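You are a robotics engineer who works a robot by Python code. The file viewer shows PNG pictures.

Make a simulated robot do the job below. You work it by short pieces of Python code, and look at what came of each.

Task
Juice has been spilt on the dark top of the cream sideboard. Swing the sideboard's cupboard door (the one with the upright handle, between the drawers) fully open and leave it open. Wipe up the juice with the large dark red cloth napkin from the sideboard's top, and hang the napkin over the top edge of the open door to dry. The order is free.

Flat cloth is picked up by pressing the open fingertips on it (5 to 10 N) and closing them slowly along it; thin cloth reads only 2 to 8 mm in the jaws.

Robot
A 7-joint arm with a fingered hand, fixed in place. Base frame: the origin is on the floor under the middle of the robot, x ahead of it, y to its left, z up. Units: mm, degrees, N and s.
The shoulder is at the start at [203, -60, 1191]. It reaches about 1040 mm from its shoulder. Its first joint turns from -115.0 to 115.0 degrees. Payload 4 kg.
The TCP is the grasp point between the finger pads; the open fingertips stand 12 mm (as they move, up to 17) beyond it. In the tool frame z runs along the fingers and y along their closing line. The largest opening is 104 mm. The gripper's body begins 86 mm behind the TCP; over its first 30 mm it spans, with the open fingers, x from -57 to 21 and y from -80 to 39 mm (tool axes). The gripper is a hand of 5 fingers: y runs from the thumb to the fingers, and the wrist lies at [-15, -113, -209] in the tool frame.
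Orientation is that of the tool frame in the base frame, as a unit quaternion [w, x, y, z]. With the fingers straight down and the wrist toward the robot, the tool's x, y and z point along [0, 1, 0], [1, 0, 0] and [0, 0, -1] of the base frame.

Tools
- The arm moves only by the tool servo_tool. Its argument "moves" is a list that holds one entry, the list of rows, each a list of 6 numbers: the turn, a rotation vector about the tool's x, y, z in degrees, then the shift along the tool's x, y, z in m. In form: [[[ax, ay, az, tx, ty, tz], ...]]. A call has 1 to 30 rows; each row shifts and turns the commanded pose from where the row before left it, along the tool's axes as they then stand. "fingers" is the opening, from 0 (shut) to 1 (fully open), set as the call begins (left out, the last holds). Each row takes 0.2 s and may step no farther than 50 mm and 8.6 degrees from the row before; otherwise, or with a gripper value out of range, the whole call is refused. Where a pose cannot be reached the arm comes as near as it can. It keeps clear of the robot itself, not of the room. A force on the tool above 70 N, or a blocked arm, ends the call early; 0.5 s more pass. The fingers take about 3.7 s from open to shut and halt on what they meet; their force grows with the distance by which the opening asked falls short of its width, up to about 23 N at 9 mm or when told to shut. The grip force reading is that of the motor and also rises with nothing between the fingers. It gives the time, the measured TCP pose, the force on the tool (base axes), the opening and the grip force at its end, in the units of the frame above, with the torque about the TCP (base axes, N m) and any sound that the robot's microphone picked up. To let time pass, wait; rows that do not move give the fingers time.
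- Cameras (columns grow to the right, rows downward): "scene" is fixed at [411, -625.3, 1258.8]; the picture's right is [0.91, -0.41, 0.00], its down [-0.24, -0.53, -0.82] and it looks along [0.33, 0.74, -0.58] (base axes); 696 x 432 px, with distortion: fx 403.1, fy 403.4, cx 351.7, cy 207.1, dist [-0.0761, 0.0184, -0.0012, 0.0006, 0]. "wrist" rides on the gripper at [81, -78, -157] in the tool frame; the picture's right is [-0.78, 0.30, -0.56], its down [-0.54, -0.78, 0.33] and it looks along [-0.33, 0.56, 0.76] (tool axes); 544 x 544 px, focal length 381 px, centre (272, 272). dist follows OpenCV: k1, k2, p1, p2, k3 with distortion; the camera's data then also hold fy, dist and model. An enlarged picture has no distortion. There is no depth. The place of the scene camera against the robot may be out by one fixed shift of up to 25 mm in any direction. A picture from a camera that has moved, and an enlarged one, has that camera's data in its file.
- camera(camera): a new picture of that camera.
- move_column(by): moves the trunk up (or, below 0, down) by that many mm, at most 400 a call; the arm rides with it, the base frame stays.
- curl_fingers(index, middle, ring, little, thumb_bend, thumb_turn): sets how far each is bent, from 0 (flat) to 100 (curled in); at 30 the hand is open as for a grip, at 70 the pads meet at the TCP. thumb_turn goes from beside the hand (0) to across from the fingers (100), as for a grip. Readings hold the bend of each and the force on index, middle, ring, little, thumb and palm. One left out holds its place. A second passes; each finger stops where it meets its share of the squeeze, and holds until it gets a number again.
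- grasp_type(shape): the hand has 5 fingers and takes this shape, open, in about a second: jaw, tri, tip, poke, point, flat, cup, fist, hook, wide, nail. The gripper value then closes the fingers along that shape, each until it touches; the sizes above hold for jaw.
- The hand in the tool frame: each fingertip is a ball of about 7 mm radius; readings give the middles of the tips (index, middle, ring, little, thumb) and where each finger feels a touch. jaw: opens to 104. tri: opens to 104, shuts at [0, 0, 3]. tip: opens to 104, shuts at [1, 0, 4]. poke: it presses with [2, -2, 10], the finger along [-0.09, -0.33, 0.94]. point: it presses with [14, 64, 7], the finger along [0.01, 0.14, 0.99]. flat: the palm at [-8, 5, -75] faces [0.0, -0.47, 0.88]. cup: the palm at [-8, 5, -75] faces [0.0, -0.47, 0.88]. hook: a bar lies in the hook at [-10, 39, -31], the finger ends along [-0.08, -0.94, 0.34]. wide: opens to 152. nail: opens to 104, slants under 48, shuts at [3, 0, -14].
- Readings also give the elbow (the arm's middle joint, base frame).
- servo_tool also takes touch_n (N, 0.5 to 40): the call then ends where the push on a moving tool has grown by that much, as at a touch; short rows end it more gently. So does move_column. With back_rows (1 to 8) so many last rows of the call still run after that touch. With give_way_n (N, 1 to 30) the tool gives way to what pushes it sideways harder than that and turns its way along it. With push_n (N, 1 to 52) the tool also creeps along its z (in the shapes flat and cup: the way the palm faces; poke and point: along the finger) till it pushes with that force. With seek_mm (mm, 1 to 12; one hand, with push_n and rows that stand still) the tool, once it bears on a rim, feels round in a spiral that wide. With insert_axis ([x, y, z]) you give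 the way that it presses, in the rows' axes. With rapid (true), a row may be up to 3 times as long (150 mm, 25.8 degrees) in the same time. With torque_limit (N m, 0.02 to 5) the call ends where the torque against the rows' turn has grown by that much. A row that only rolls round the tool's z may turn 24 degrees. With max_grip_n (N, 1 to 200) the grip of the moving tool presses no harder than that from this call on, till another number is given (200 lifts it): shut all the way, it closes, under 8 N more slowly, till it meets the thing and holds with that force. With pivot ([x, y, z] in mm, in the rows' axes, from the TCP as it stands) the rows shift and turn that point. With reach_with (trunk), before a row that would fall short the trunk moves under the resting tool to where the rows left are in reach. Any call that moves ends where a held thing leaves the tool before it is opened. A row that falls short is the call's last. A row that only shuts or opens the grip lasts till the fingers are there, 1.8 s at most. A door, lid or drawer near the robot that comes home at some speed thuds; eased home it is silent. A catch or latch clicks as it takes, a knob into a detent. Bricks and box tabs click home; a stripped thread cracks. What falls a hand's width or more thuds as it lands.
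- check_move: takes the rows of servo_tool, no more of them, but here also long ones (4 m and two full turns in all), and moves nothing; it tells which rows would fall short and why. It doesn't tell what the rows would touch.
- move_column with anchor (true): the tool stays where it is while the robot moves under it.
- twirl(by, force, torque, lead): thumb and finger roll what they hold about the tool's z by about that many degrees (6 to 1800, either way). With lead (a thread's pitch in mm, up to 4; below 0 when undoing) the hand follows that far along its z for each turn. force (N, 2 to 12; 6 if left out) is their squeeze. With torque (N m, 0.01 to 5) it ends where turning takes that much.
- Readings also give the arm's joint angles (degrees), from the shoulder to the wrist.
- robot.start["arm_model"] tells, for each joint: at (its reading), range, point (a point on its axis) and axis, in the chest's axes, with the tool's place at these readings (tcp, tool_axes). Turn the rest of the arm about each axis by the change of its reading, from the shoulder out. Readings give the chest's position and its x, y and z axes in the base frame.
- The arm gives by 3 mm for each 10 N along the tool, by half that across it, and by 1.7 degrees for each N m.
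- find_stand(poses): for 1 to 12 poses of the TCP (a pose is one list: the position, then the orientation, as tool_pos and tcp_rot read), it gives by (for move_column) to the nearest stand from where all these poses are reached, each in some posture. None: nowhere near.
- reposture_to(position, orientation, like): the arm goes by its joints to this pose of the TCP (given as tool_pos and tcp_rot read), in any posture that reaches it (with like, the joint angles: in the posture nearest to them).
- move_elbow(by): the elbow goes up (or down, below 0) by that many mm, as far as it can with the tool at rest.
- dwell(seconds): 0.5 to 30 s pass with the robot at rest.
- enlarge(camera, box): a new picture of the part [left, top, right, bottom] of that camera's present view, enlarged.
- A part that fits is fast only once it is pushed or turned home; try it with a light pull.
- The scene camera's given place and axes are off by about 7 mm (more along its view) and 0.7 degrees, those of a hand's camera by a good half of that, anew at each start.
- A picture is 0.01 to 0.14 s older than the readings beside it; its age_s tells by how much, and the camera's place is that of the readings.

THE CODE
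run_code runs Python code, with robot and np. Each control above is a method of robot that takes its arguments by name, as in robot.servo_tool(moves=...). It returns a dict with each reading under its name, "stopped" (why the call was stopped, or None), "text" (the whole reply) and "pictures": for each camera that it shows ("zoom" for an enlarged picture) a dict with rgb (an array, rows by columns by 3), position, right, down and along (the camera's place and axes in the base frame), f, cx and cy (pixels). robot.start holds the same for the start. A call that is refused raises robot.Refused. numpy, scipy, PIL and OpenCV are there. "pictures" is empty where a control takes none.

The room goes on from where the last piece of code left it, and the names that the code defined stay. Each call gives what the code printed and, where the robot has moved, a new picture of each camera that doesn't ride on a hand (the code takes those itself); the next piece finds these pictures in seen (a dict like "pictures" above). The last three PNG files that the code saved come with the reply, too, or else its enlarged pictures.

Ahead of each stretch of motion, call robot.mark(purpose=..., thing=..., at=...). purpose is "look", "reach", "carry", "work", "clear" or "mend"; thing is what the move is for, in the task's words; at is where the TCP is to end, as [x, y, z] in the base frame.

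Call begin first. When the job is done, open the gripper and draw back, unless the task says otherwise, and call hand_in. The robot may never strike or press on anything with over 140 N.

Request:
begin()

```text
The code runs in /workdir/runs/start0.
t: 0.0
tool_pos: [604.5, -421.9, 1067.7]
tcp_rot: [-0.002, 0.707, 0.707, 0.0]
force: [-0.4, 0.7, 0.5]
wrist_torque: [0.0, 0.02, -0.01]
gripper_width: 103.5
finger_force: 0.0
shape: jaw
bend: [30.0, 30.0, 30.0, 30.0, 30.0, 97.0]
finger forces: [0.0, 0.1, 0.0, 0.1, 0.0, 0.0]
fingertips: [[6.1, 58.5, 2.8], [-11.4, 59.3, 4.0], [-28.5, 59.4, -0.7], [-42.4, 56.7, -19.4], [-0.4, -59.4, 2.3]]
joint angles: [42.7, 25.9, -11.9, 118.2, -106.0, -35.2, 64.6]
elbow: [360.9, -214.1, 1554.5]
trunk travel left (down, up): [-726.0, 184.0]
chest position: [204.0, -1.9, 1191.2]
chest axes: [[1.0, 0.0004, -0.0007], [-0.0004, 1.0, 0.0008], [0.0007, -0.0008, 1.0]]
at 0 s; pictures: scene
```

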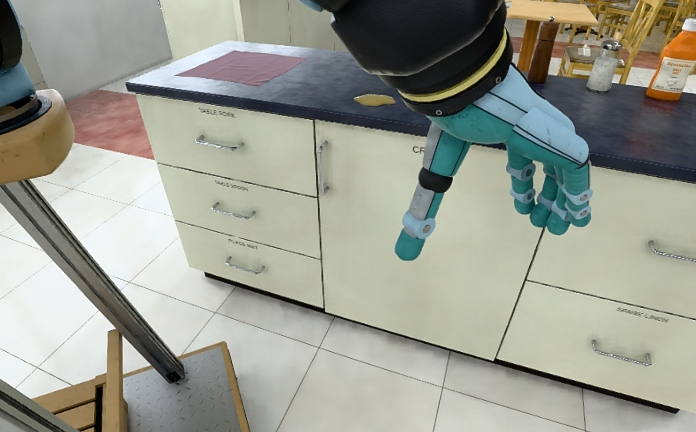

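```python
import json
from PIL import Image
s=robot.start
print(s.keys())
print(s['arm_model'])
for k,v in s['pictures'].items():
    print(k,{a:b for a,b in v.items() if a!='rgb'})
r=robot.camera(camera='wrist')
print(r['text'])
w0=r['pictures']['wrist']
print({a:b for a,b in w0.items() if a!='rgb'})
Image.fromarray(w0['rgb']).resize((1088,1088)).save('w0.png')
sc0=s['pictures']['scene']
Image.fromarray(sc0['rgb']).resize((1392,864),Image.LANCZOS).save('s0.png')
```

```text
dict_keys(['stopped', 'text', 't', 'tool_pos', 'tcp_rot', 'force', 'wrist_torque', 'gripper_width', 'finger_force', 'shape', 'bend', 'finger forces', 'fingertips', 'joint angles', 'elbow', 'trunk travel left (down, up)', 'chest position', 'chest axes', 'pictures', 'arm_model'])
{'at': [42.75, 25.88, -11.93, 118.18, -105.97, -35.19, 64.62], 'range': [[-112.0, 112.0], [-18.0, 155.0], [-147.0, 147.0], [2.0, 147.0], [-164.0, 164.0], [-115.0, 115.0], [-172.0, 172.0]], 'point': [[-0.8, -59.1, -99.4], [-0.9, -59.0, 0.6], [39.8, -96.6, 115.1], [155.0, -214.3, 365.2], [211.4, -301.7, 292.6], [286.9, -435.0, 87.9], [329.1, -435.0, 32.0]], 'axis': [[0.0007, -0.0008, -1.0], [0.6788, 0.7343, -0.0001], [0.3198, -0.2955, 0.9002], [0.8008, 0.5921, -0.0901], [0.2953, -0.5213, -0.8007], [-0.7213, 0.4279, -0.5446], [0.6024, -0.0005, -0.7982]], 'slides': [False, False, False, False, False, False, False], 'tcp': [400.5, -420.1, -121.3], 'tool_axes': [[-0.0004, 1.0, -0.0009], [1.0, 0.0004, 0.0007], [0.0007, -0.0009, -1.0]]}
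scene {'position': array([ 411. , -625.3, 1258.8]), 'right': array([ 0.9133, -0.4073,  0.    ]), 'down': array([-0.2357, -0.5285, -0.8156]), 'along': array([ 0.3322,  0.7449, -0.5786]), 'f': 403.1, 'cx': 351.7, 'cy': 207.1, 'fy': 403.4, 'dist': array([-0.0761,  0.0184, -0.0012,  0.0006,  0.    ]), 'model': 'radial', 'age_s': 0.073}
wrist {'position': array([ 527.3, -340.1, 1225.2]), 'right': array([ 0.2958, -0.7768,  0.556 ]), 'down': array([-0.7774, -0.534 , -0.3325]), 'along': array([ 0.5551, -0.3338, -0.7618]), 'f': 380.9, 'cx': 272.0, 'cy': 272.0, 'age_s': 0.071}
taken
{'position': array([ 527.3, -340.1, 1225.2]), 'right': array([ 0.2958, -0.7768,  0.556 ]), 'down': array([-0.7774, -0.534 , -0.3325]), 'along': array([ 0.5551, -0.3338, -0.7618]), 'f': 380.9, 'cx': 272.0, 'cy': 272.0, 'age_s': 0.071}
at 0 s; pictures: w0.png, s0.png
```

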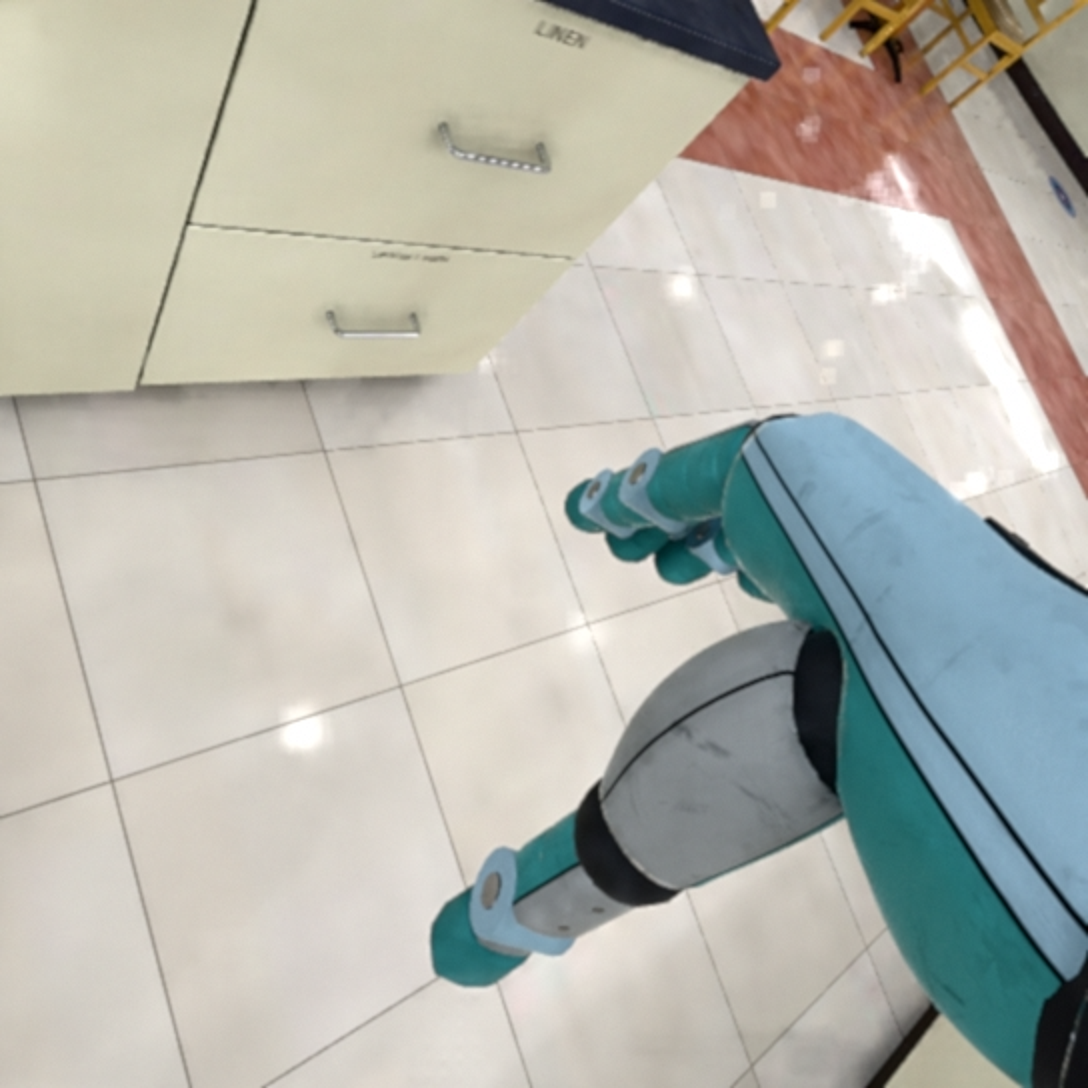

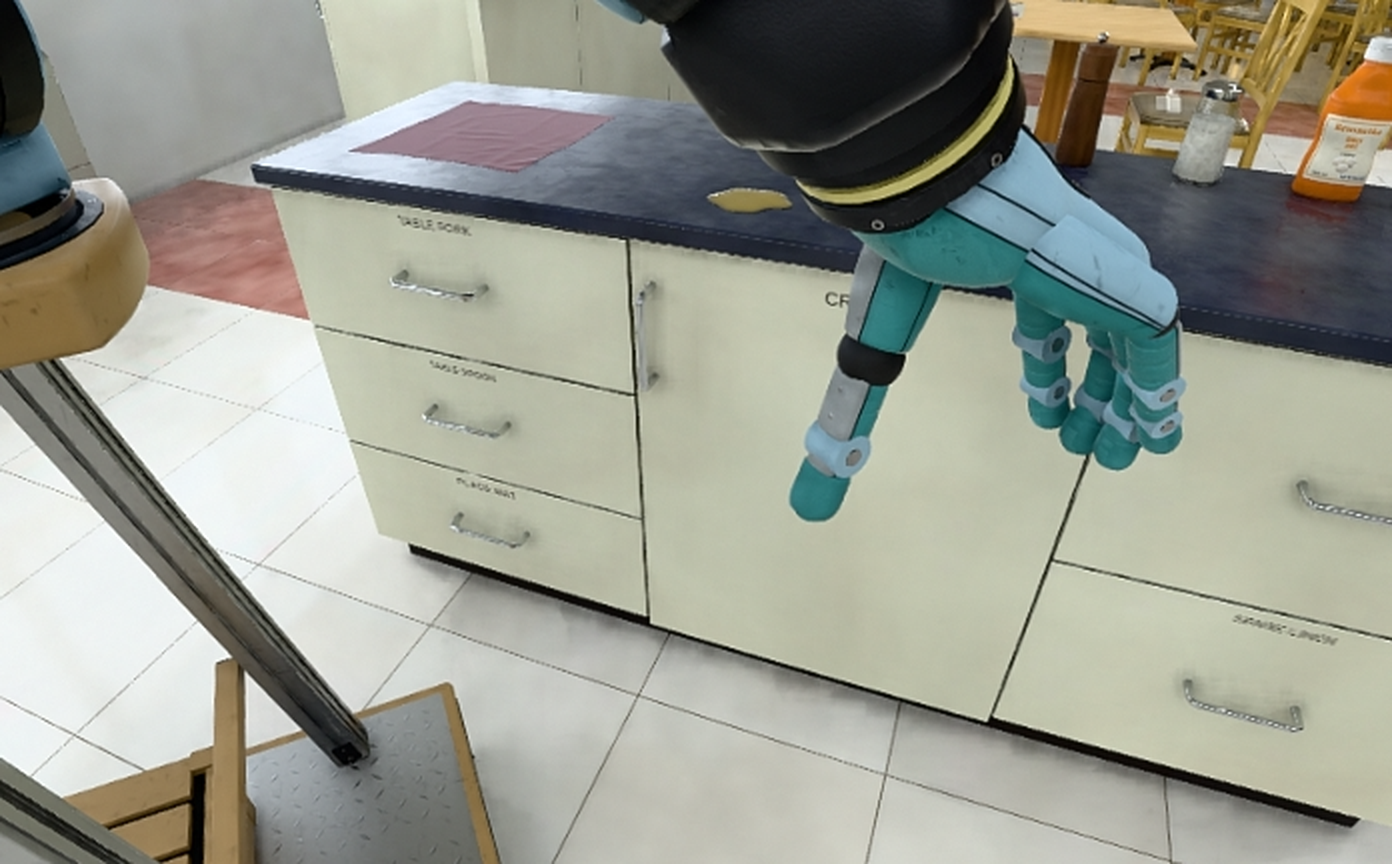

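```python
import cv2
from scipy.spatial.transform import Rotation as Rot
np.set_printoptions(precision=3,suppress=True,linewidth=160)
def ray(c,u,v):
    if 'dist' in c and c['dist'] is not None:
        K=np.array([[c['f'],0,c['cx']],[0,c.get('fy',c['f']),c['cy']],[0,0,1]])
        p=cv2.undistortPoints(np.array([[[u,v]]],float),K,np.array(c['dist'],float))[0,0]
    else:
        p=np.array([(u-c['cx'])/c['f'],(v-c['cy'])/c.get('fy',c['f'])])
    d=np.array(c['right'])*p[0]+np.array(c['down'])*p[1]+np.array(c['along'])
    return np.array(c['position'],float),d/np.linalg.norm(d)
def proj(c,P):
    d=np.array(P,float)-np.array(c['position'])
    x=d@np.array(c['right']);y=d@np.array(c['down']);z=d@np.array(c['along'])
    x/=z;y/=z
    if 'dist' in c and c['dist'] is not None:
        k1,k2,p1,p2,k3=c['dist'];r2=x*x+y*y
        k=1+k1*r2+k2*r2*r2+k3*r2**3
        x,y=x*k+2*p1*x*y+p2*(r2+2*x*x),y*k+p1*(r2+2*y*y)+2*p2*x*y
    return np.array([c['cx']+c['f']*x,c['cy']+c.get('fy',c['f'])*y])
def onz(c,u,v,z):
    o,d=ray(c,u,v);return o+d*(z-o[2])/d[2]
def onplane(c,u,v,P,n):
    o,d=ray(c,u,v);return o+d*((np.array(P)-o)@n)/(d@n)
def tri(*rs):
    A=np.zeros((3,3));b=np.zeros(3)
    for o,d in rs:
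        M=np.eye(3)-np.outer(d,d);A+=M;b+=M@o
    P=np.linalg.solve(A,b)
    return P,[round(float(np.linalg.norm(np.cross(P-o,d))),1) for o,d in rs]
def h(x): return (x+0.5)/2-0.5
for n,a,b in [('junction',(1054,560),(189,224)),('door br',(990,721),(137,387)),('h low L',(1188,683),(330,314)),('h low R',(1295,709),(414,316)),('h up L',(1302,486),(443,127))]:
    print(n,tri(ray(sc0,h(a[0]),h(a[1])),ray(w0,h(b[0]),h(b[1]))))
for p in [(412,555),(1354,826)]: print(onz(sc0,h(p[0]),h(p[1]),0))
z1=robot.enlarge(camera='scene',box=[270,90,410,210])['pictures']['zoom']
z2=robot.enlarge(camera='scene',box=[110,20,330,130])['pictures']['zoom']
print({a:b for a,b in z1.items() if a!='rgb'},z1['rgb'].shape)
```

```text
junction (array([1149.906, -127.022,  484.44 ]), [2.2, 2.2])
door br (array([1147.71 , -123.61 ,  113.667]), [4.8, 4.8])
h low L (array([1304.014, -288.436,  323.541]), [2.2, 2.2])
h low R (array([1392.191, -387.364,  334.478]), [1.9, 1.9])
h up L (array([1307.925, -288.216,  681.948]), [1.2, 1.2])
[333.483 770.578   0.   ]
[1626.339 -490.891    0.   ]
{'position': array([ 411. , -625.3, 1258.8]), 'right': array([ 0.913, -0.407,  0.   ]), 'down': array([-0.236, -0.528, -0.816]), 'along': array([ 0.332,  0.745, -0.579]), 'f': 1447.3, 'cx': 390.7, 'cy': 423.6, 'age_s': 0.073} (434, 696, 3)
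at 0 s; pictures: 003_zoom.png, 004_zoom.png
```

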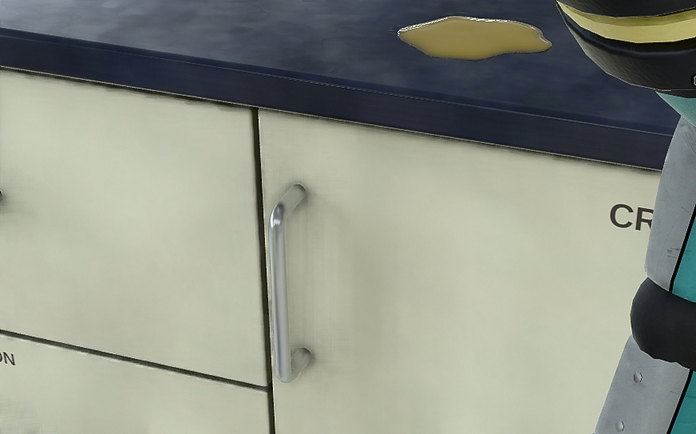

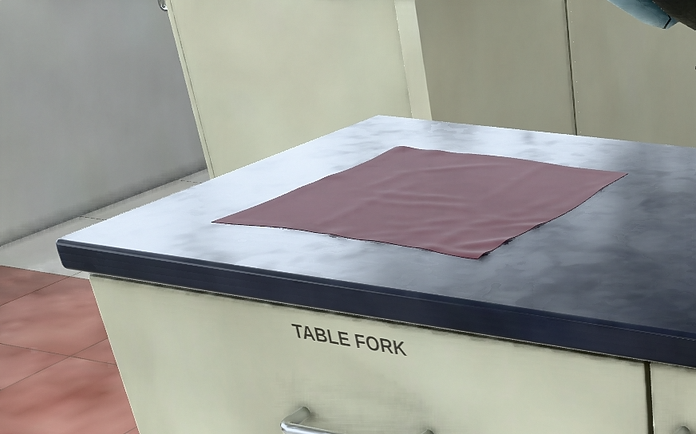

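```python
for z in (80,100,114):
    A=onz(sc0,h(379),h(534),z);B=onz(sc0,h(649),h(623),z);C=onz(sc0,h(990),h(721),z);D=onz(sc0,h(1388),h(824),z)
    print(z,A,B,C,D,np.degrees(np.arctan2(*(C-B)[[1,0]])),np.degrees(np.arctan2(*(D-A)[[1,0]])),np.linalg.norm(C-B))
    A=onz(w0,h(0),h(396),z);B=onz(w0,h(135),h(390),z);C=onz(w0,h(142),h(384),z);D=onz(w0,h(475),h(373),z)
    print('  w',A,B,C,D,np.degrees(np.arctan2(*(D-C)[[1,0]])))
# top edge direction
A=onz(sc0,h(252),h(165),900);B=onz(sc0,h(1388),h(336),900);print(A,B,np.degrees(np.arctan2(*(B-A)[[1,0]])))
for ang in (-44,-45):
  u=np.array([np.cos(np.radians(ang)),np.sin(np.radians(ang)),0]);n=np.array([u[1],-u[0],0])
  P0=np.array([1149.,-126,484])
  print(u,n)
  for nm,c,p in [('door TL',z1,(259,108)),('door BL',sc0,(h(649),h(623))),('door BR',sc0,(h(990),h(721))),('h top base',z1,(298,193)),('h bot base',z1,(305,357)),('left top',sc0,(h(272),h(190))),('left bot',sc0,(h(379),h(534))),('wr bot',w0,(h(475),h(373))),('wr top',w0,(h(750),h(80)))]:
    P=onplane(c,*p,P0,n);print(nm,P,(P-P0)@u)
  for nm,c,p in [('top corner',z2,(57,240)),('top corner low',z2,(63,268)),('wr',w0,(h(780),h(66))),('wr low',w0,(h(766),h(80)))]:
    P=onplane(c,*p,P0+20*n,n);print(nm,P,(P-P0)@u)
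```

```text
80 [281.783 773.589  80.   ] [721.66  322.306  80.   ] [1163.71 -108.48   80.  ] [1600.292 -521.265   80.   ] -44.260607779215725 -44.481389942209496 617.2397429389742
  w [1045.509    0.529   80.   ] [1165.781 -118.652   80.   ] [1181.061 -120.323   80.   ] [1618.871 -561.658   80.   ] -45.2297849875654
100 [283.975 749.855 100.   ] [716.389 306.228 100.   ] [1150.939 -117.249  100.   ] [1580.114 -523.03   100.   ] -44.260607779215725 -44.4813899422095 606.7674025429957
  w [1036.459   -5.42   100.   ] [1154.63 -122.52  100.  ] [1169.643 -124.161  100.   ] [1599.807 -557.789  100.   ] -45.22978498756539
114 [285.51  733.241 114.   ] [712.699 294.974 114.   ] [1142.    -123.387  114.   ] [1565.989 -524.266  114.   ] -44.260607779215725 -44.4813899422095 599.4367642658107
  w [1030.124   -9.584  114.   ] [1146.825 -125.227  114.   ] [1161.651 -126.848  114.   ] [1586.463 -555.081  114.   ] -45.22978498756538
[275.395 666.843 900.   ] [1257.369 -310.036  900.   ] -44.85098434266634
[ 0.719 -0.695  0.   ] [-0.695 -0.719  0.   ]
door TL [717.713 290.489 849.751] -599.5601437125646
door BL [712.788 295.245 113.663] -606.4057135469114
door BR [1144.509 -121.663  110.07 ] -6.242665259048029
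h top base [737.394 271.483 788.332] -572.1996591149388
h bot base [737.58  271.304 647.302] -571.9410721107398
left top [288.293 705.175 848.233] -1196.5237331667802
left bot [288.084 705.377 137.48 ] -1196.8146348669995
wr bot [1595.152 -556.844  104.884] 620.2246933418841
wr top [1585.975 -547.982  834.653] 607.4666530460643
top corner [272.534 692.59  892.581] -1199.1173099796272
top corner low [269.418 695.599 865.358] -1203.4487071618976
wr [1568.541 -558.949  875.559] 602.544295663074
wr low [1568.15  -558.571  854.268] 602.0003488821836
[ 0.707 -0.707  0.   ] [-0.707 -0.707  0.   ]
door TL [721.425 301.575 844.8  ] -604.6821030747403
door BL [716.484 306.516  99.642] -611.6706908954388
door BR [1144.601 -121.601  109.927] -6.221470664241156
h top base [741.163 281.837 782.9  ] -576.7692810013035
h bot base [741.349 281.651 640.245] -576.5056208130684
left top [285.292 737.708 838.194] -1221.466909700995
left bot [285.077 737.923 110.055] -1221.7711387601805
wr bot [1575.946 -552.946  125.034] 603.7926983743506
wr top [1567.318 -544.318  841.535] 591.5915373781344
top corner [269.06  725.656 883.392] -1224.4231809349706
top corner low [265.853 728.863 855.45 ] -1228.958672035672
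wr [1549.706 -554.991  881.884] 586.6842475094435
wr low [1549.339 -554.623  860.972] 586.164495446639
at 0 s; pictures: none, as the robot has not moved
```

```python
from scipy.spatial.transform import Slerp
from scipy.interpolate import CubicSpline, PchipInterpolator
ang=-44.5
U=np.array([np.cos(np.radians(ang)),np.sin(np.radians(ang)),0]);N=np.array([U[1],-U[0],0]);Z=np.array([0,0,1.])
for p in [(211,222),(478,258),(628,173),(400,146)]: print('napkin',onz(z2,*p,887))
for p in [(398,35),(552,44),(450,16),(478,59)]: print('spill',onz(z1,*p,886))
print('platform',onz(sc0,h(450),h(686),50),onz(sc0,h(495),h(860),50))
def q2R(q): return Rot.from_quat([q[1],q[2],q[3],q[0]])
def R2q(R): q=R.as_quat();return [float(q[3]),float(q[0]),float(q[1]),float(q[2])]
def axes(x=None,y=None,z=None):
    if x is None: x=np.cross(y,z)
    if y is None: y=np.cross(z,x)
    if z is None: z=np.cross(x,y)
    return Rot.from_matrix(np.array([x/np.linalg.norm(x),y/np.linalg.norm(y),z/np.linalg.norm(z)]).T)
def Rz(a): return Rot.from_euler('z',a,degrees=True)
def dirv(a): return np.array([np.cos(np.radians(a)),np.sin(np.radians(a)),0])
last=s
def cur(): return np.array(last['tool_pos'],float),q2R(last['tcp_rot'])
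def rows_of(poses,start=None):
    p,R=start if start is not None else cur()
    out=[]
    for q,S in poses:
        out.append([float(v) for v in np.r_[(R.inv()*S).as_rotvec(degrees=True),R.inv().apply(np.array(q)-p)/1000]])
        p,R=np.array(q,float),S
    return out
def line(a,b,step=40,dang=7,n=None):
    (p,R),(q,S)=a,b
    if n is None: n=max(1,int(np.ceil(max(np.linalg.norm(q-p)/step,np.degrees((R.inv()*S).magnitude())/dang))))
    sl=Slerp([0,1],Rot.concatenate([R,S]))
    return [(p+(q-p)*t,sl(t)) for t in np.arange(1,n+1)/n]
def show(r,keys=('t','tool_pos','tcp_rot','force','wrist_torque','gripper_width','finger_force','finger forces','joint angles','elbow','chest position','stopped')):
    print('; '.join(f"{k}: {r.get(k)}" for k in keys))
def go(poses,start=None,full=True,**kw):
    global last
    rows=rows_of(poses,start)
    last=robot.servo_tool(moves=[rows],**kw)
    print(last['text']) if full else show(last)
    return last
def wcam(p,R):
    return dict(position=p+R.apply([81,-78,-157]),right=R.apply([-0.777,0.296,-0.556]),down=R.apply([-0.534,-0.777,0.3325]),along=R.apply([-0.334,0.555,0.762]),f=381,cx=272,cy=272)
AM=s['arm_model']
def fk(q,chest=np.array([204,-1.9,1191.2])):
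    T=np.eye(4);pts=[]
    for i in range(7):
        a=np.array(AM['axis'][i]);a=a/np.linalg.norm(a);p=np.array(AM['point'][i])
        pts.append((T@np.r_[p,1])[:3]+chest)
        Rm=Rot.from_rotvec(a*np.radians(q[i]-AM['at'][i])).as_matrix()
        M=np.eye(4);M[:3,:3]=Rm;M[:3,3]=p-Rm@p
        T=T@M
    return (T@np.r_[AM['tcp'],1])[:3]+chest,Rot.from_matrix(T[:3,:3]@np.array(AM['tool_axes']).T),pts
HINGE=np.array([1147.,-124,0])
HB=np.array([739.,276.5,730])+33*N
Rg=axes(x=Z,z=-N)
print(HB,R2q(Rg))
pre=(HB+110*N,Rg)
path=line(cur(),pre)
print(len(path))
for i,(p,R) in enumerate(path):
    c=wcam(p,R);print(i,p,'handle',proj(c,HB),'spill',proj(c,[880,300,886]),'nap',proj(c,[620,680,886]),'hinge',proj(c,[1147,-124,848]),'dist',(p-HINGE)@N)
print(robot.check_move(moves=[rows_of(path+line(pre,(HB,Rg)))])['text'])
def arc(th,yaw): return (HINGE+Rz(th).apply(HB-HINGE),Rz(yaw)*Rg)
for k in (0,0.3,0.6,1):
    print(k,robot.check_move(moves=[rows_of([pre,(HB,Rg)]+[arc(t,k*t) for t in range(5,115,5)])])['text'])
```

```text
napkin [408.783 712.295 887.   ]
napkin [625.66  497.383 887.   ]
napkin [844.708 712.105 887.   ]
napkin [635.062 933.849 887.   ]
spill [825.765 291.896 886.   ]
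spill [917.841 231.477 886.   ]
spill [876.861 311.819 886.   ]
spill [857.264 227.401 886.   ]
platform [352.889 353.353  50.   ] [357.917  15.95   50.   ]
[715.87  252.963 730.   ] [-0.2734459433325667, 0.6520945606849997, 0.2734459433325667, 0.6520945606849997]
18
0 [ 606.404 -388.766 1048.939] handle [-536.305   -6.409] spill [-545.057 -345.369] nap [-22867.052  -9776.911] hinge [149.986 -15.148] dist 567.7535619224992
1 [ 608.308 -355.633 1030.178] handle [-455.133   88.03 ] spill [-465.626 -212.974] nap [-6322.348 -2017.912] hinge [161.251  14.437] dist 542.7865391592986
2 [ 610.212 -322.499 1011.417] handle [-385.892  163.928] spill [-399.995 -110.56 ] nap [-3722.488  -787.575] hinge [173.685  38.888] dist 517.819516396098
3 [ 612.116 -289.366  992.656] handle [-325.092  226.154] spill [-344.003  -29.34 ] nap [-2658.377  -275.929] hinge [186.939  58.639] dist 492.85249363289756
4 [ 614.019 -256.232  973.894] handle [-270.437  277.844] spill [-295.053   36.173] nap [-2076.178    10.478] hinge [200.694  74.026] dist 467.885470869697
5 [ 615.923 -223.098  955.133] handle [-220.362  321.068] spill [-251.459   89.562] nap [-1706.873   197.644] hinge [214.636  85.31 ] dist 442.9184481064964
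6 [ 617.827 -189.965  936.372] handle [-173.775  357.2  ] spill [-212.098  133.245] nap [-1450.364   332.479] hinge [228.449  92.701] dist 417.9514253432958
7 [ 619.731 -156.831  917.611] handle [-129.91   387.137] spill [-176.224  168.896] nap [-1260.9     436.442] hinge [241.805  96.385] dist 392.98440258009526
8 [ 621.635 -123.697  898.85 ] handle [-88.245 411.428] spill [-143.347  197.697] nap [-1114.628   520.736] hinge [254.356  96.54 ] dist 368.0173798168947
9 [623.539 -90.564 880.089] handle [-48.449 430.361] spill [-113.166  220.497] nap [-997.916  591.765] hinge [265.732  93.36 ] dist 343.050357053694
10 [625.443 -57.43  861.328] handle [-10.361 444.007] spill [-85.527 237.922] nap [-902.442  653.434] hinge [275.546  87.074] dist 318.0833342904934
11 [627.347 -24.297 842.567] handle [ 26.014 452.268] spill [-60.39 250.45] nap [-822.868  708.224] hinge [283.394  77.971] dist 293.11631152729285
12 [629.251   8.837 823.806] handle [ 60.505 454.902] spill [-37.81  258.469] nap [-755.649  757.743] hinge [288.877  66.419] dist 268.14928876409226
13 [631.154  41.971 805.044] handle [ 92.756 451.566] spill [-17.914 262.333] nap [-698.379  803.019] hinge [291.613  52.878] dist 243.1822660008917
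14 [633.058  75.104 786.283] handle [122.211 441.858] spill [ -0.881 262.398] nap [-649.404  844.656] hinge [291.267  37.913] dist 218.2152432376911
15 [634.962 108.238 767.522] handle [148.102 425.395] spill [ 13.081 259.065] nap [-607.594  882.926] hinge [287.583  22.192] dist 193.24822047449064
16 [636.866 141.372 748.761] handle [169.456 401.91 ] spill [ 23.767 252.815] nap [-572.181  917.81 ] hinge [280.413   6.473] dist 168.28119771129005
17 [638.77  174.505 730.   ] handle [185.131 371.391] spill [ 31.013 244.227] nap [-542.658  949.021] hinge [269.751  -8.421] dist 143.31417494808946
every row is in reach
fingertips at the last pose, as now bent (base frame): [[760.0, 215.0, 736.0], [761.0, 215.0, 719.0], [758.0, 212.0, 702.0], [744.0, 200.0, 687.0], [675.0, 296.0, 730.0]]
0 would fall short: row 6, 7, 8, 9, 20, 21, 22, 23, 24 (row 6: the arm would meet the robot's body; short by 24.0 mm and 0.0 degrees; the last pose is in reach with the trunk moved by -400.0 mm; with reach_with the robot looks for a place from which the rows are in reach)
fingertips at the last pose, as now bent (base frame): [[984.0, -697.0, 739.0], [986.0, -697.0, 722.0], [983.0, -699.0, 705.0], [968.0, -712.0, 690.0], [900.0, -615.0, 733.0]]
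0.3 would fall short: row 18, 19, 20, 21, 22, 23, 24 (row 18: the arm would meet the robot's body; short by 24.0 mm and 1.0 degrees; no clear posture reaches the last pose from here; with reach_with the robot looks for a place from which the rows are in reach)
fingertips at the last pose, as now bent (base frame): [[999.0, -666.0, 739.0], [1000.0, -666.0, 722.0], [999.0, -670.0, 705.0], [993.0, -688.0, 690.0], [884.0, -644.0, 733.0]]
0.6 would fall short: row 17, 18, 19, 20, 21, 22, 23, 24 (row 17: the arm would meet the robot's body; short by 50.0 mm and 3.0 degrees; no clear posture reaches the last pose from here; with reach_with the robot looks for a place from which the rows are in reach)
fingertips at the last pose, as now bent (base frame): [[994.0, -634.0, 739.0], [994.0, -633.0, 722.0], [996.0, -636.0, 705.0], [1001.0, -655.0, 690.0], [885.0, -678.0, 733.0]]
1 would fall short: row 15, 16, 17, 18, 19, 20, 21, 22, 23, 24 (row 15: the arm would meet the robot's body; short by 26.0 mm and 3.0 degrees; no clear posture reaches the last pose from here; with reach_with the robot looks for a place from which the rows are in reach)
fingertips at the last pose, as now bent (base frame): [[963.0, -604.0, 739.0], [962.0, -603.0, 722.0], [966.0, -604.0, 705.0], [983.0, -614.0, 690.0], [915.0, -711.0, 733.0]]
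at 0 s; pictures: scene
```

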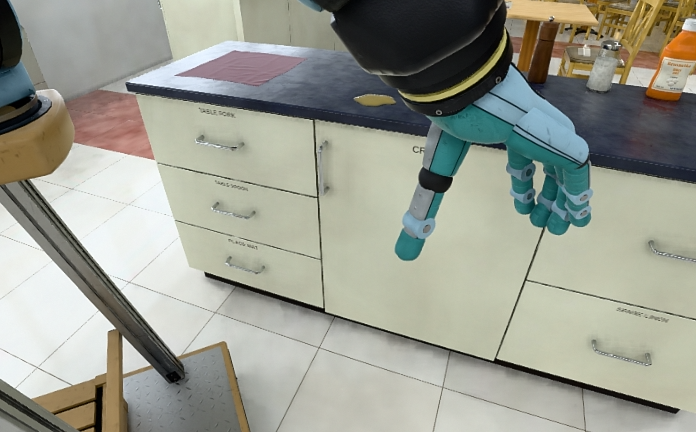

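```python
def P7(p,R): return [float(v) for v in p]+R2q(R)
def down(yaw,tilt=0):
    # fingers down, tool y (thumb->fingers) along heading yaw; tilt>0 swings the fingers outward along the heading
    R=axes(y=dirv(yaw),z=-Z)
    return R*Rot.from_euler('x',-tilt,degrees=True)
print(down(0,20).as_matrix())
def fs(name,poses): print(name,robot.find_stand(poses=[P7(*p) for p in poses])['text'])
for th,yw in [(80,20),(90,20),(90,30),(95,25),(100,25),(110,30)]:
    fs(f'pull {th},{yw}',[arc(0,0),arc(20,10),arc(35,16),arc(50,20),arc(th,yw)])
def doorpt(th,r,z,off=0): return HINGE+r*dirv(ang+180+th)+z*Z+off*dirv(ang+270+th)
for th in (90,100,110,120):
  for r in (400,520):
    fs(f'push {th} {r}',[(doorpt(th,r,800,-30),down(-25,60))])
for yw in (45,135,-45,90):
    fs(f'napkin {yw}',[(np.array([628,712,897.]),down(yw))])
    fs(f'spill {yw}',[(np.array([930,230,897.]),down(yw)),(np.array([830,330,897.]),down(yw))])
```

```text
[[ 0.     0.94   0.342]
 [ 1.     0.     0.   ]
 [ 0.     0.342 -0.94 ]]
pull 80,20 by: -200.0
pull 90,20 by: None
pull 90,30 by: None
pull 95,25 by: None
pull 100,25 by: None
pull 110,30 by: None
push 90 400 by: 0.0
push 90 520 by: 0.0
push 100 400 by: -100.0
push 100 520 by: -100.0
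push 110 400 by: -200.0
push 110 520 by: -200.0
push 120 400 by: -400.0
push 120 520 by: -400.0
napkin 45 by: -100.0
spill 45 by: -100.0
napkin 135 by: None
spill 135 by: None
napkin -45 by: None
spill -45 by: -200.0
napkin 90 by: None
spill 90 by: -200.0
at 0 s; pictures: scene
```

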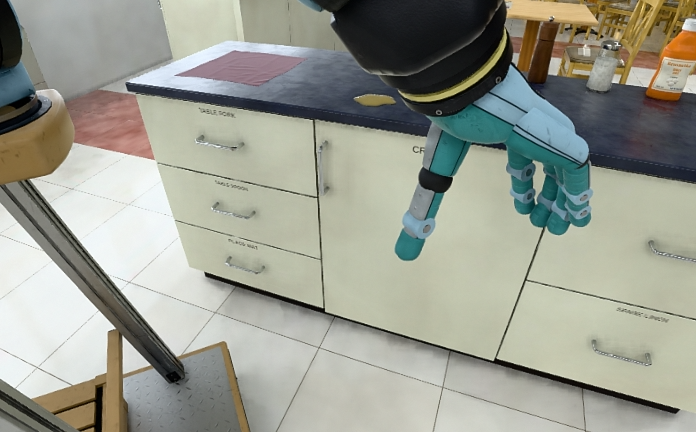

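```python
robot.mark(purpose='reach',thing='upright handle of the cupboard door',at=[float(v) for v in HB])
last=robot.move_column(by=-200);print(last['text'])
path=line(cur(),pre,step=42)
print(len(path))
chk=robot.check_move(moves=[rows_of(path+line(pre,(HB,Rg)))])['text'];print(chk)
k=[i for i,(p,R) in enumerate(path) if proj(wcam(p,R),HB+55*Z)[0]>25][0]
print(k)
if chk.startswith('every'):
    go(path[:k+1],fingers=0.65)
    w1=robot.camera(camera='wrist')['pictures']['wrist']
    Image.fromarray(w1['rgb']).resize((1088,1088),Image.LANCZOS).save('w1.png')
    print(path[k][0],R2q(path[k][1]))
```

```text
t: 3.1
tool_pos: [604.9, -422.5, 868.4]
tcp_rot: [-0.003, 0.707, 0.707, 0.0]
force: [0.2, -0.5, 0.3]
wrist_torque: [0.01, -0.01, -0.02]
gripper_width: 103.5
finger_force: 0.1
shape: jaw
bend: [30.0, 30.0, 30.0, 30.0, 30.0, 97.0]
finger forces: [0.0, 0.1, 0.0, 0.0, 0.0, 0.0]
fingertips: [[6.1, 58.5, 2.8], [-11.4, 59.3, 4.0], [-28.5, 59.4, -0.7], [-42.4, 56.7, -19.4], [-0.4, -59.4, 2.3]]
joint angles: [32.8, 25.9, -28.3, 121.8, -101.1, -42.9, 58.2]
elbow: [413.9, -193.6, 1357.5]
trunk travel left (down, up): [-526.0, 384.0]
chest position: [241.0, -0.7, 991.4]
chest axes: [[1.0, 0.0, -0.0009], [0.0, 1.0, 0.0008], [0.0009, -0.0008, 1.0]]
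15
would fall short: row 6, 7, 8, 9, 10, 11, 12, 13, 14, 15 (row 6: joint 4 at its end (1 is at the shoulder); short by 19.0 mm and 3.0 degrees; another posture of the arm reaches the last pose; with reach_with the robot looks for a place from which the rows are in reach)
fingertips at the last pose, as now bent (base frame): [[759.0, 215.0, 735.0], [761.0, 215.0, 718.0], [758.0, 212.0, 701.0], [743.0, 200.0, 686.0], [675.0, 297.0, 728.0]]
12
at 3 s; pictures: scene
```

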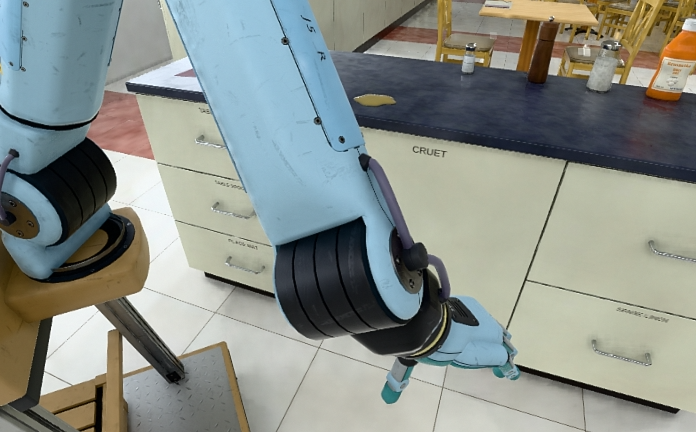

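```python
sc1=seen['scene']
def bez(P,R0,R1,n,rt=lambda t:t):
    from math import comb
    P=np.array(P,float);m=len(P)-1
    ts=np.linspace(0,1,400);C=sum(comb(m,i)*np.outer((1-ts)**(m-i)*ts**i,P[i]) for i in range(m+1))
    L=np.r_[0,np.cumsum(np.linalg.norm(np.diff(C,axis=0),axis=1))]
    sl=Slerp([0,1],Rot.concatenate([R0,R1]))
    return [(np.array([np.interp(t*L[-1],L,C[:,j]) for j in range(3)]),sl(min(1,rt(t)))) for t in np.arange(1,n+1)/n]
def maxstep(poses,start=None):
    r=np.array(rows_of(poses,start));return np.linalg.norm(r[:,:3],axis=1).max().round(1),(np.linalg.norm(r[:,3:],axis=1).max()*1000).round(1)
def chk(poses,start=None): return robot.check_move(moves=[rows_of(poses,start)])['text'].split('\n')[0]
SH=np.array([240,-60,992.])
def wr(p,R): return p+R.apply([-15,-113,-209])
p0,R0=cur()
path=bez([p0,[760,-270,760],[740,-20,730],pre[0]],R0,Rg,17)
print(maxstep(path))
for p,R in path: print(p,round(np.linalg.norm(wr(p,R)-SH)),round((p-HINGE)@N),proj(wcam(p,R),HB))
print(chk(path+line(pre,(HB,Rg))))
for ym in (20,25,30):
    yaw=lambda t: ym*np.sin(min(t/50,1)*np.pi/2)
    pull=[arc(t,yaw(t)) for t in range(7,80,7)]
    print([round(np.linalg.norm(wr(*p)-SH)) for p in pull])
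    print(ym,chk(path+[(HB,Rg)]+pull))
```

```text
(np.float64(5.8), np.float64(38.9))
[ 628.648 -396.799  851.415] 459 558 [-1216.096  -474.249]
[ 650.021 -368.591  835.277] 452 523 [-1089.759  -243.11 ]
[ 668.73  -338.034  820.141] 442 488 [-971.64   -58.763]
[ 684.547 -305.376  806.138] 431 454 [-859.571   89.432]
[ 697.325 -270.929  793.369] 417 420 [-752.204  208.56 ]
[ 707.002 -235.047  781.891] 403 388 [-648.759  303.49 ]
[ 713.6   -198.086  771.723] 387 357 [-548.857  377.669]
[ 717.207 -160.386  762.842] 371 327 [-452.403  433.607]
[ 717.956 -122.251  755.202] 356 299 [-359.519  473.188]
[716.001 -83.94  748.735] 342 274 [-270.525  497.897]
[711.505 -45.673 743.367] 331 249 [-185.93   509.004]
[704.622  -7.631 739.018] 324 227 [-106.42   507.731]
[695.498  30.034 735.609] 321 207 [-32.84  495.413]
[684.255  67.193 733.069] 324 188 [ 33.895 473.613]
[671.001 103.729 731.327] 332 171 [ 92.897 444.199]
[655.817 139.535 730.323] 346 156 [143.447 409.333]
[638.77  174.505 730.   ] 365 143 [185.131 371.391]
every row is in reach
[388, 345, 322, 320, 341, 378, 425, 478, 537, 598, 660]
20 every row is in reach
[387, 345, 324, 327, 352, 392, 441, 495, 554, 615, 678]
25 every row is in reach
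[387, 346, 328, 335, 364, 406, 456, 511, 571, 633, 696]
30 every row is in reach
at 3 s; pictures: scene
```

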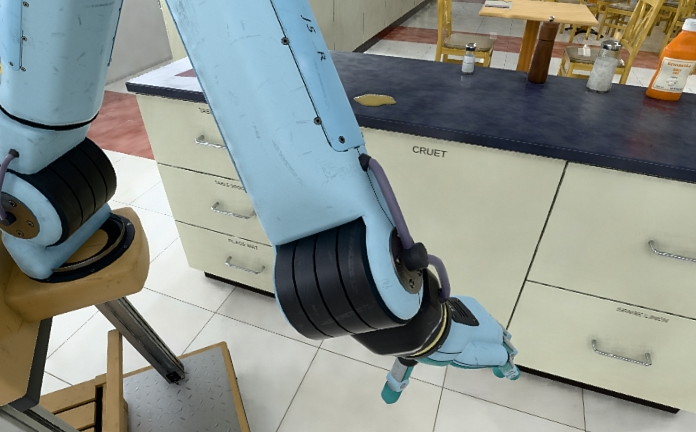

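```python
def wpic(name):
    w=robot.camera(camera='wrist')['pictures']['wrist']
    Image.fromarray(w['rgb']).resize((1088,1088),Image.LANCZOS).save(name+'.png');return w
go(path[:14],fingers=0.65,full=False);print(path[13][0],R2q(path[13][1]))
w1=wpic('w1')
if last['stopped'] is None and np.linalg.norm(cur()[0]-path[13][0])<25:
    go(path[14:],full=False)
    w2=wpic('w2')
```

```text
t: 7.2; tool_pos: [683.0, 68.3, 731.4]; tcp_rot: [-0.233, 0.7, 0.377, 0.56]; force: [-0.3, 0.4, -0.6]; wrist_torque: [-0.01, -0.01, 0.03]; gripper_width: 67.6; finger_force: 0.1; finger forces: [0.1, 0.0, 0.0, 0.0, 0.0, 0.1]; joint angles: [17.6, 75.7, 20.7, 144.6, -22.1, -109.8, 42.9]; elbow: [644.1, -175.0, 1059.1]; chest position: [241.3, -0.2, 991.2]; stopped: None
[684.255  67.193 733.069] [-0.2352220550156852, 0.7004214860362828, 0.37553054514408124, 0.5595150904101807]
t: 9.1; tool_pos: [638.7, 174.6, 728.8]; tcp_rot: [-0.271, 0.653, 0.276, 0.651]; force: [0.2, 0.1, -0.6]; wrist_torque: [0.03, 0.01, -0.04]; gripper_width: 67.6; finger_force: 0.0; finger forces: [0.0, 0.1, 0.0, 0.0, 0.0, 0.0]; joint angles: [27.6, 111.4, 44.4, 138.0, -43.9, -115.2, 10.7]; elbow: [593.3, -213.3, 809.1]; chest position: [241.0, -0.2, 991.9]; stopped: None
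at 9 s; pictures: scene, w1.png, w2.png
```

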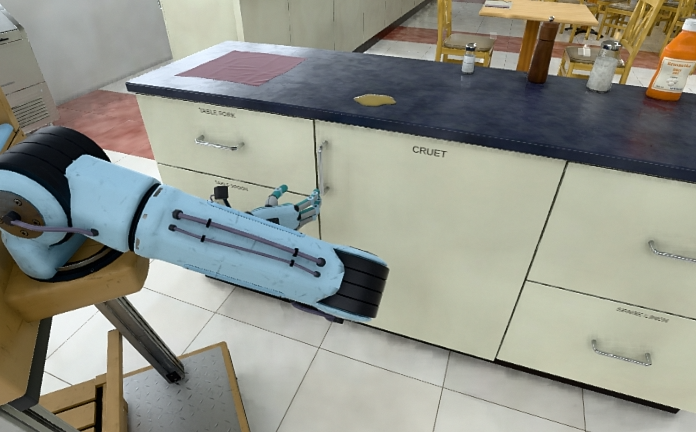

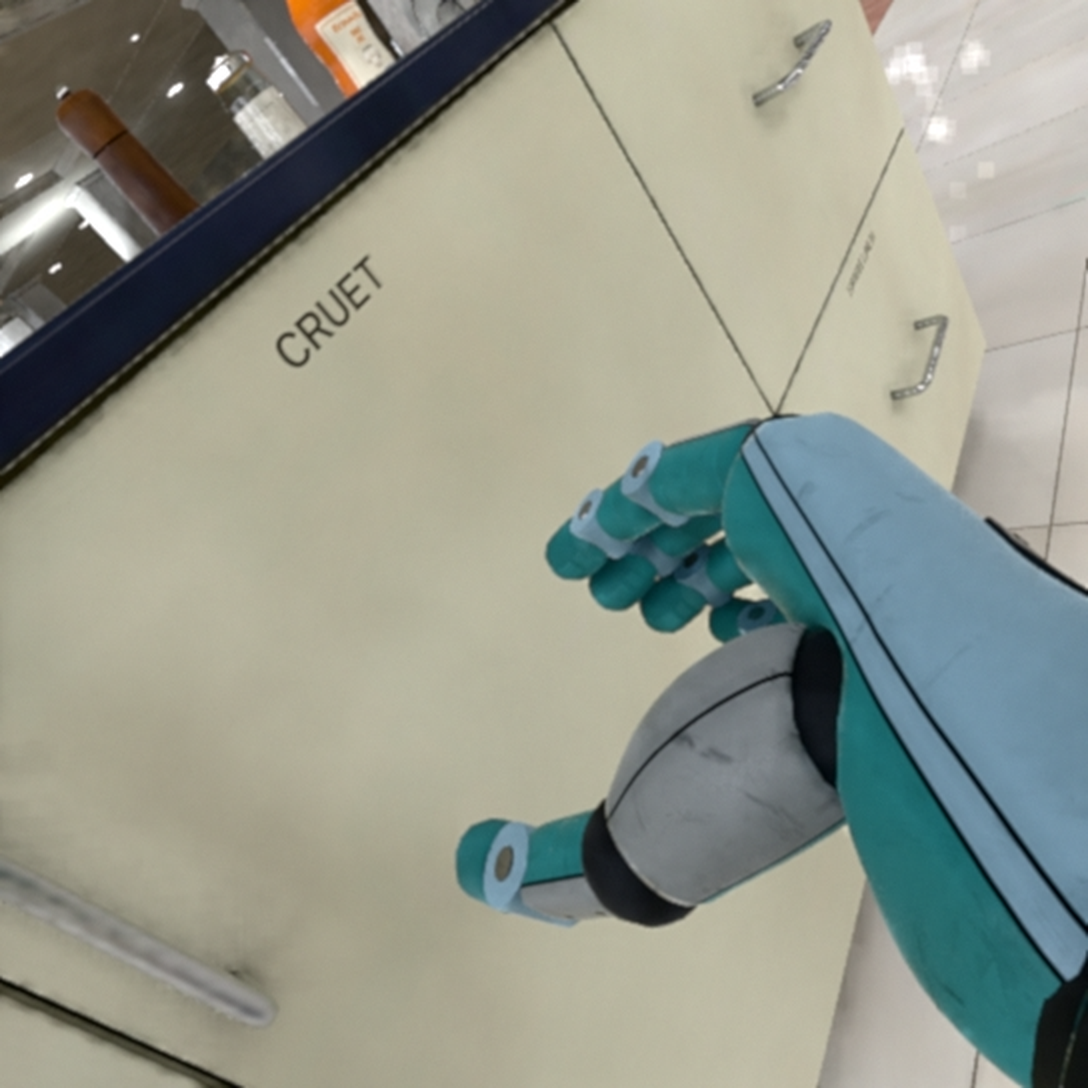

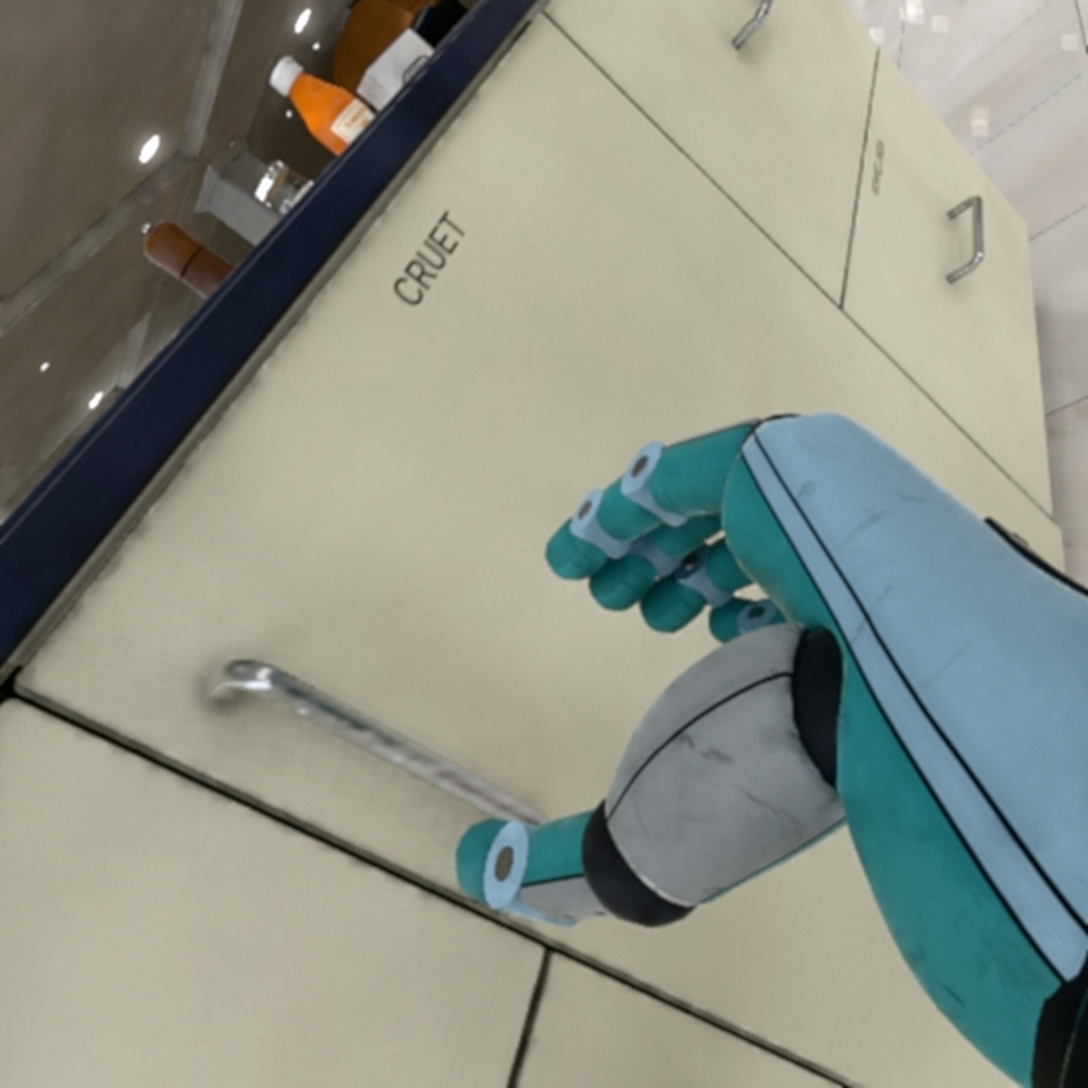

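```python
sc2=seen['scene']
def R2(c,x,y): return ray(c,h(x),h(y))
print('junction R',tri(R2(w0,189,224),R2(w1,776,414),R2(w2,842,307)))
print('door TR',tri(R2(w1,552,25),R2(w2,543,11)),tri(R2(w1,552,25),R2(w2,543,11),ray(sc2,567,162)))
print('C of cruet',tri(R2(w1,294,351),R2(w2,409,291)),tri(R2(w1,294,351),R2(w2,409,291),ray(sc2,415.5,149)))
print('T of cruet',tri(R2(w1,382,288),R2(w2,464,238)))
print('h low L',tri(R2(w0,330,314),R2(w1,896,396),R2(w2,951,279)))
print('h up L',tri(R2(w0,443,127),R2(w1,757,100),R2(w2,737,45)))
print('junction L',tri(R2(w2,549,948),ray(z1,270,389)))
print('door TL',tri(R2(w2,14,688),ray(z1,258,108)))
print('h top base',tri(R2(w2,220,688),ray(z1,298,193)))
print('h top bend',tri(R2(w2,256,676),ray(z1,279,210)))
print('h bot bend',tri(R2(w1,255,1008),ray(z1,284,374)))
zw=robot.enlarge(camera='wrist',box=[0,280,300,500])['pictures']['zoom']
zs=robot.enlarge(camera='scene',box=[240,110,380,230])['pictures']['zoom']
p,R=cur()
for t in last['fingertips']:
    P=p+R.apply(t);print(P,proj(w2,P)*2,proj(zs,P))
```

```text
junction R (array([1164.913, -121.503,  473.802]), [3.2, 0.3, 3.2])
door TR (array([1161.218, -117.326,  838.338]), [2.3, 2.3]) (array([1157.496, -116.806,  837.473]), [1.4, 3.3, 1.9])
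C of cruet (array([926.551, 117.572, 803.839]), [1.8, 1.8]) (array([913.432, 116.518, 805.159]), [3.2, 1.8, 1.6])
T of cruet (array([985.722,  70.757, 794.328]), [1.9, 1.9])
h low L (array([1324.751, -285.566,  307.06 ]), [3.5, 1.6, 4.8])
h up L (array([1326.203, -284.811,  674.153]), [3.8, 0.4, 3.8])
junction L (array([716.236, 296.891, 609.898]), [2.2, 2.2])
door TL (array([723.209, 302.952, 840.907]), [3.5, 3.5])
h top base (array([740.02 , 276.75 , 783.607]), [1.8, 1.8])
h top bend (array([718.279, 255.463, 781.065]), [4.8, 4.8])
h bot bend (array([703.863, 225.321, 670.158]), [1.7, 1.7])
[670.963 148.988 735.499] [561.322 550.72 ] [382.699 285.9  ]
[671.041 148.221 718.305] [608.397 580.501] [384.394 307.899]
[669.012 145.884 701.722] [657.199 606.487] [383.908 330.646]
[660.045 136.64  686.991] [724.48  620.474] [377.228 358.644]
[610.562 205.458 728.161] [484.813 854.496] [271.852 273.603]
at 9 s; pictures: 047_zoom.png, 048_zoom.png
```

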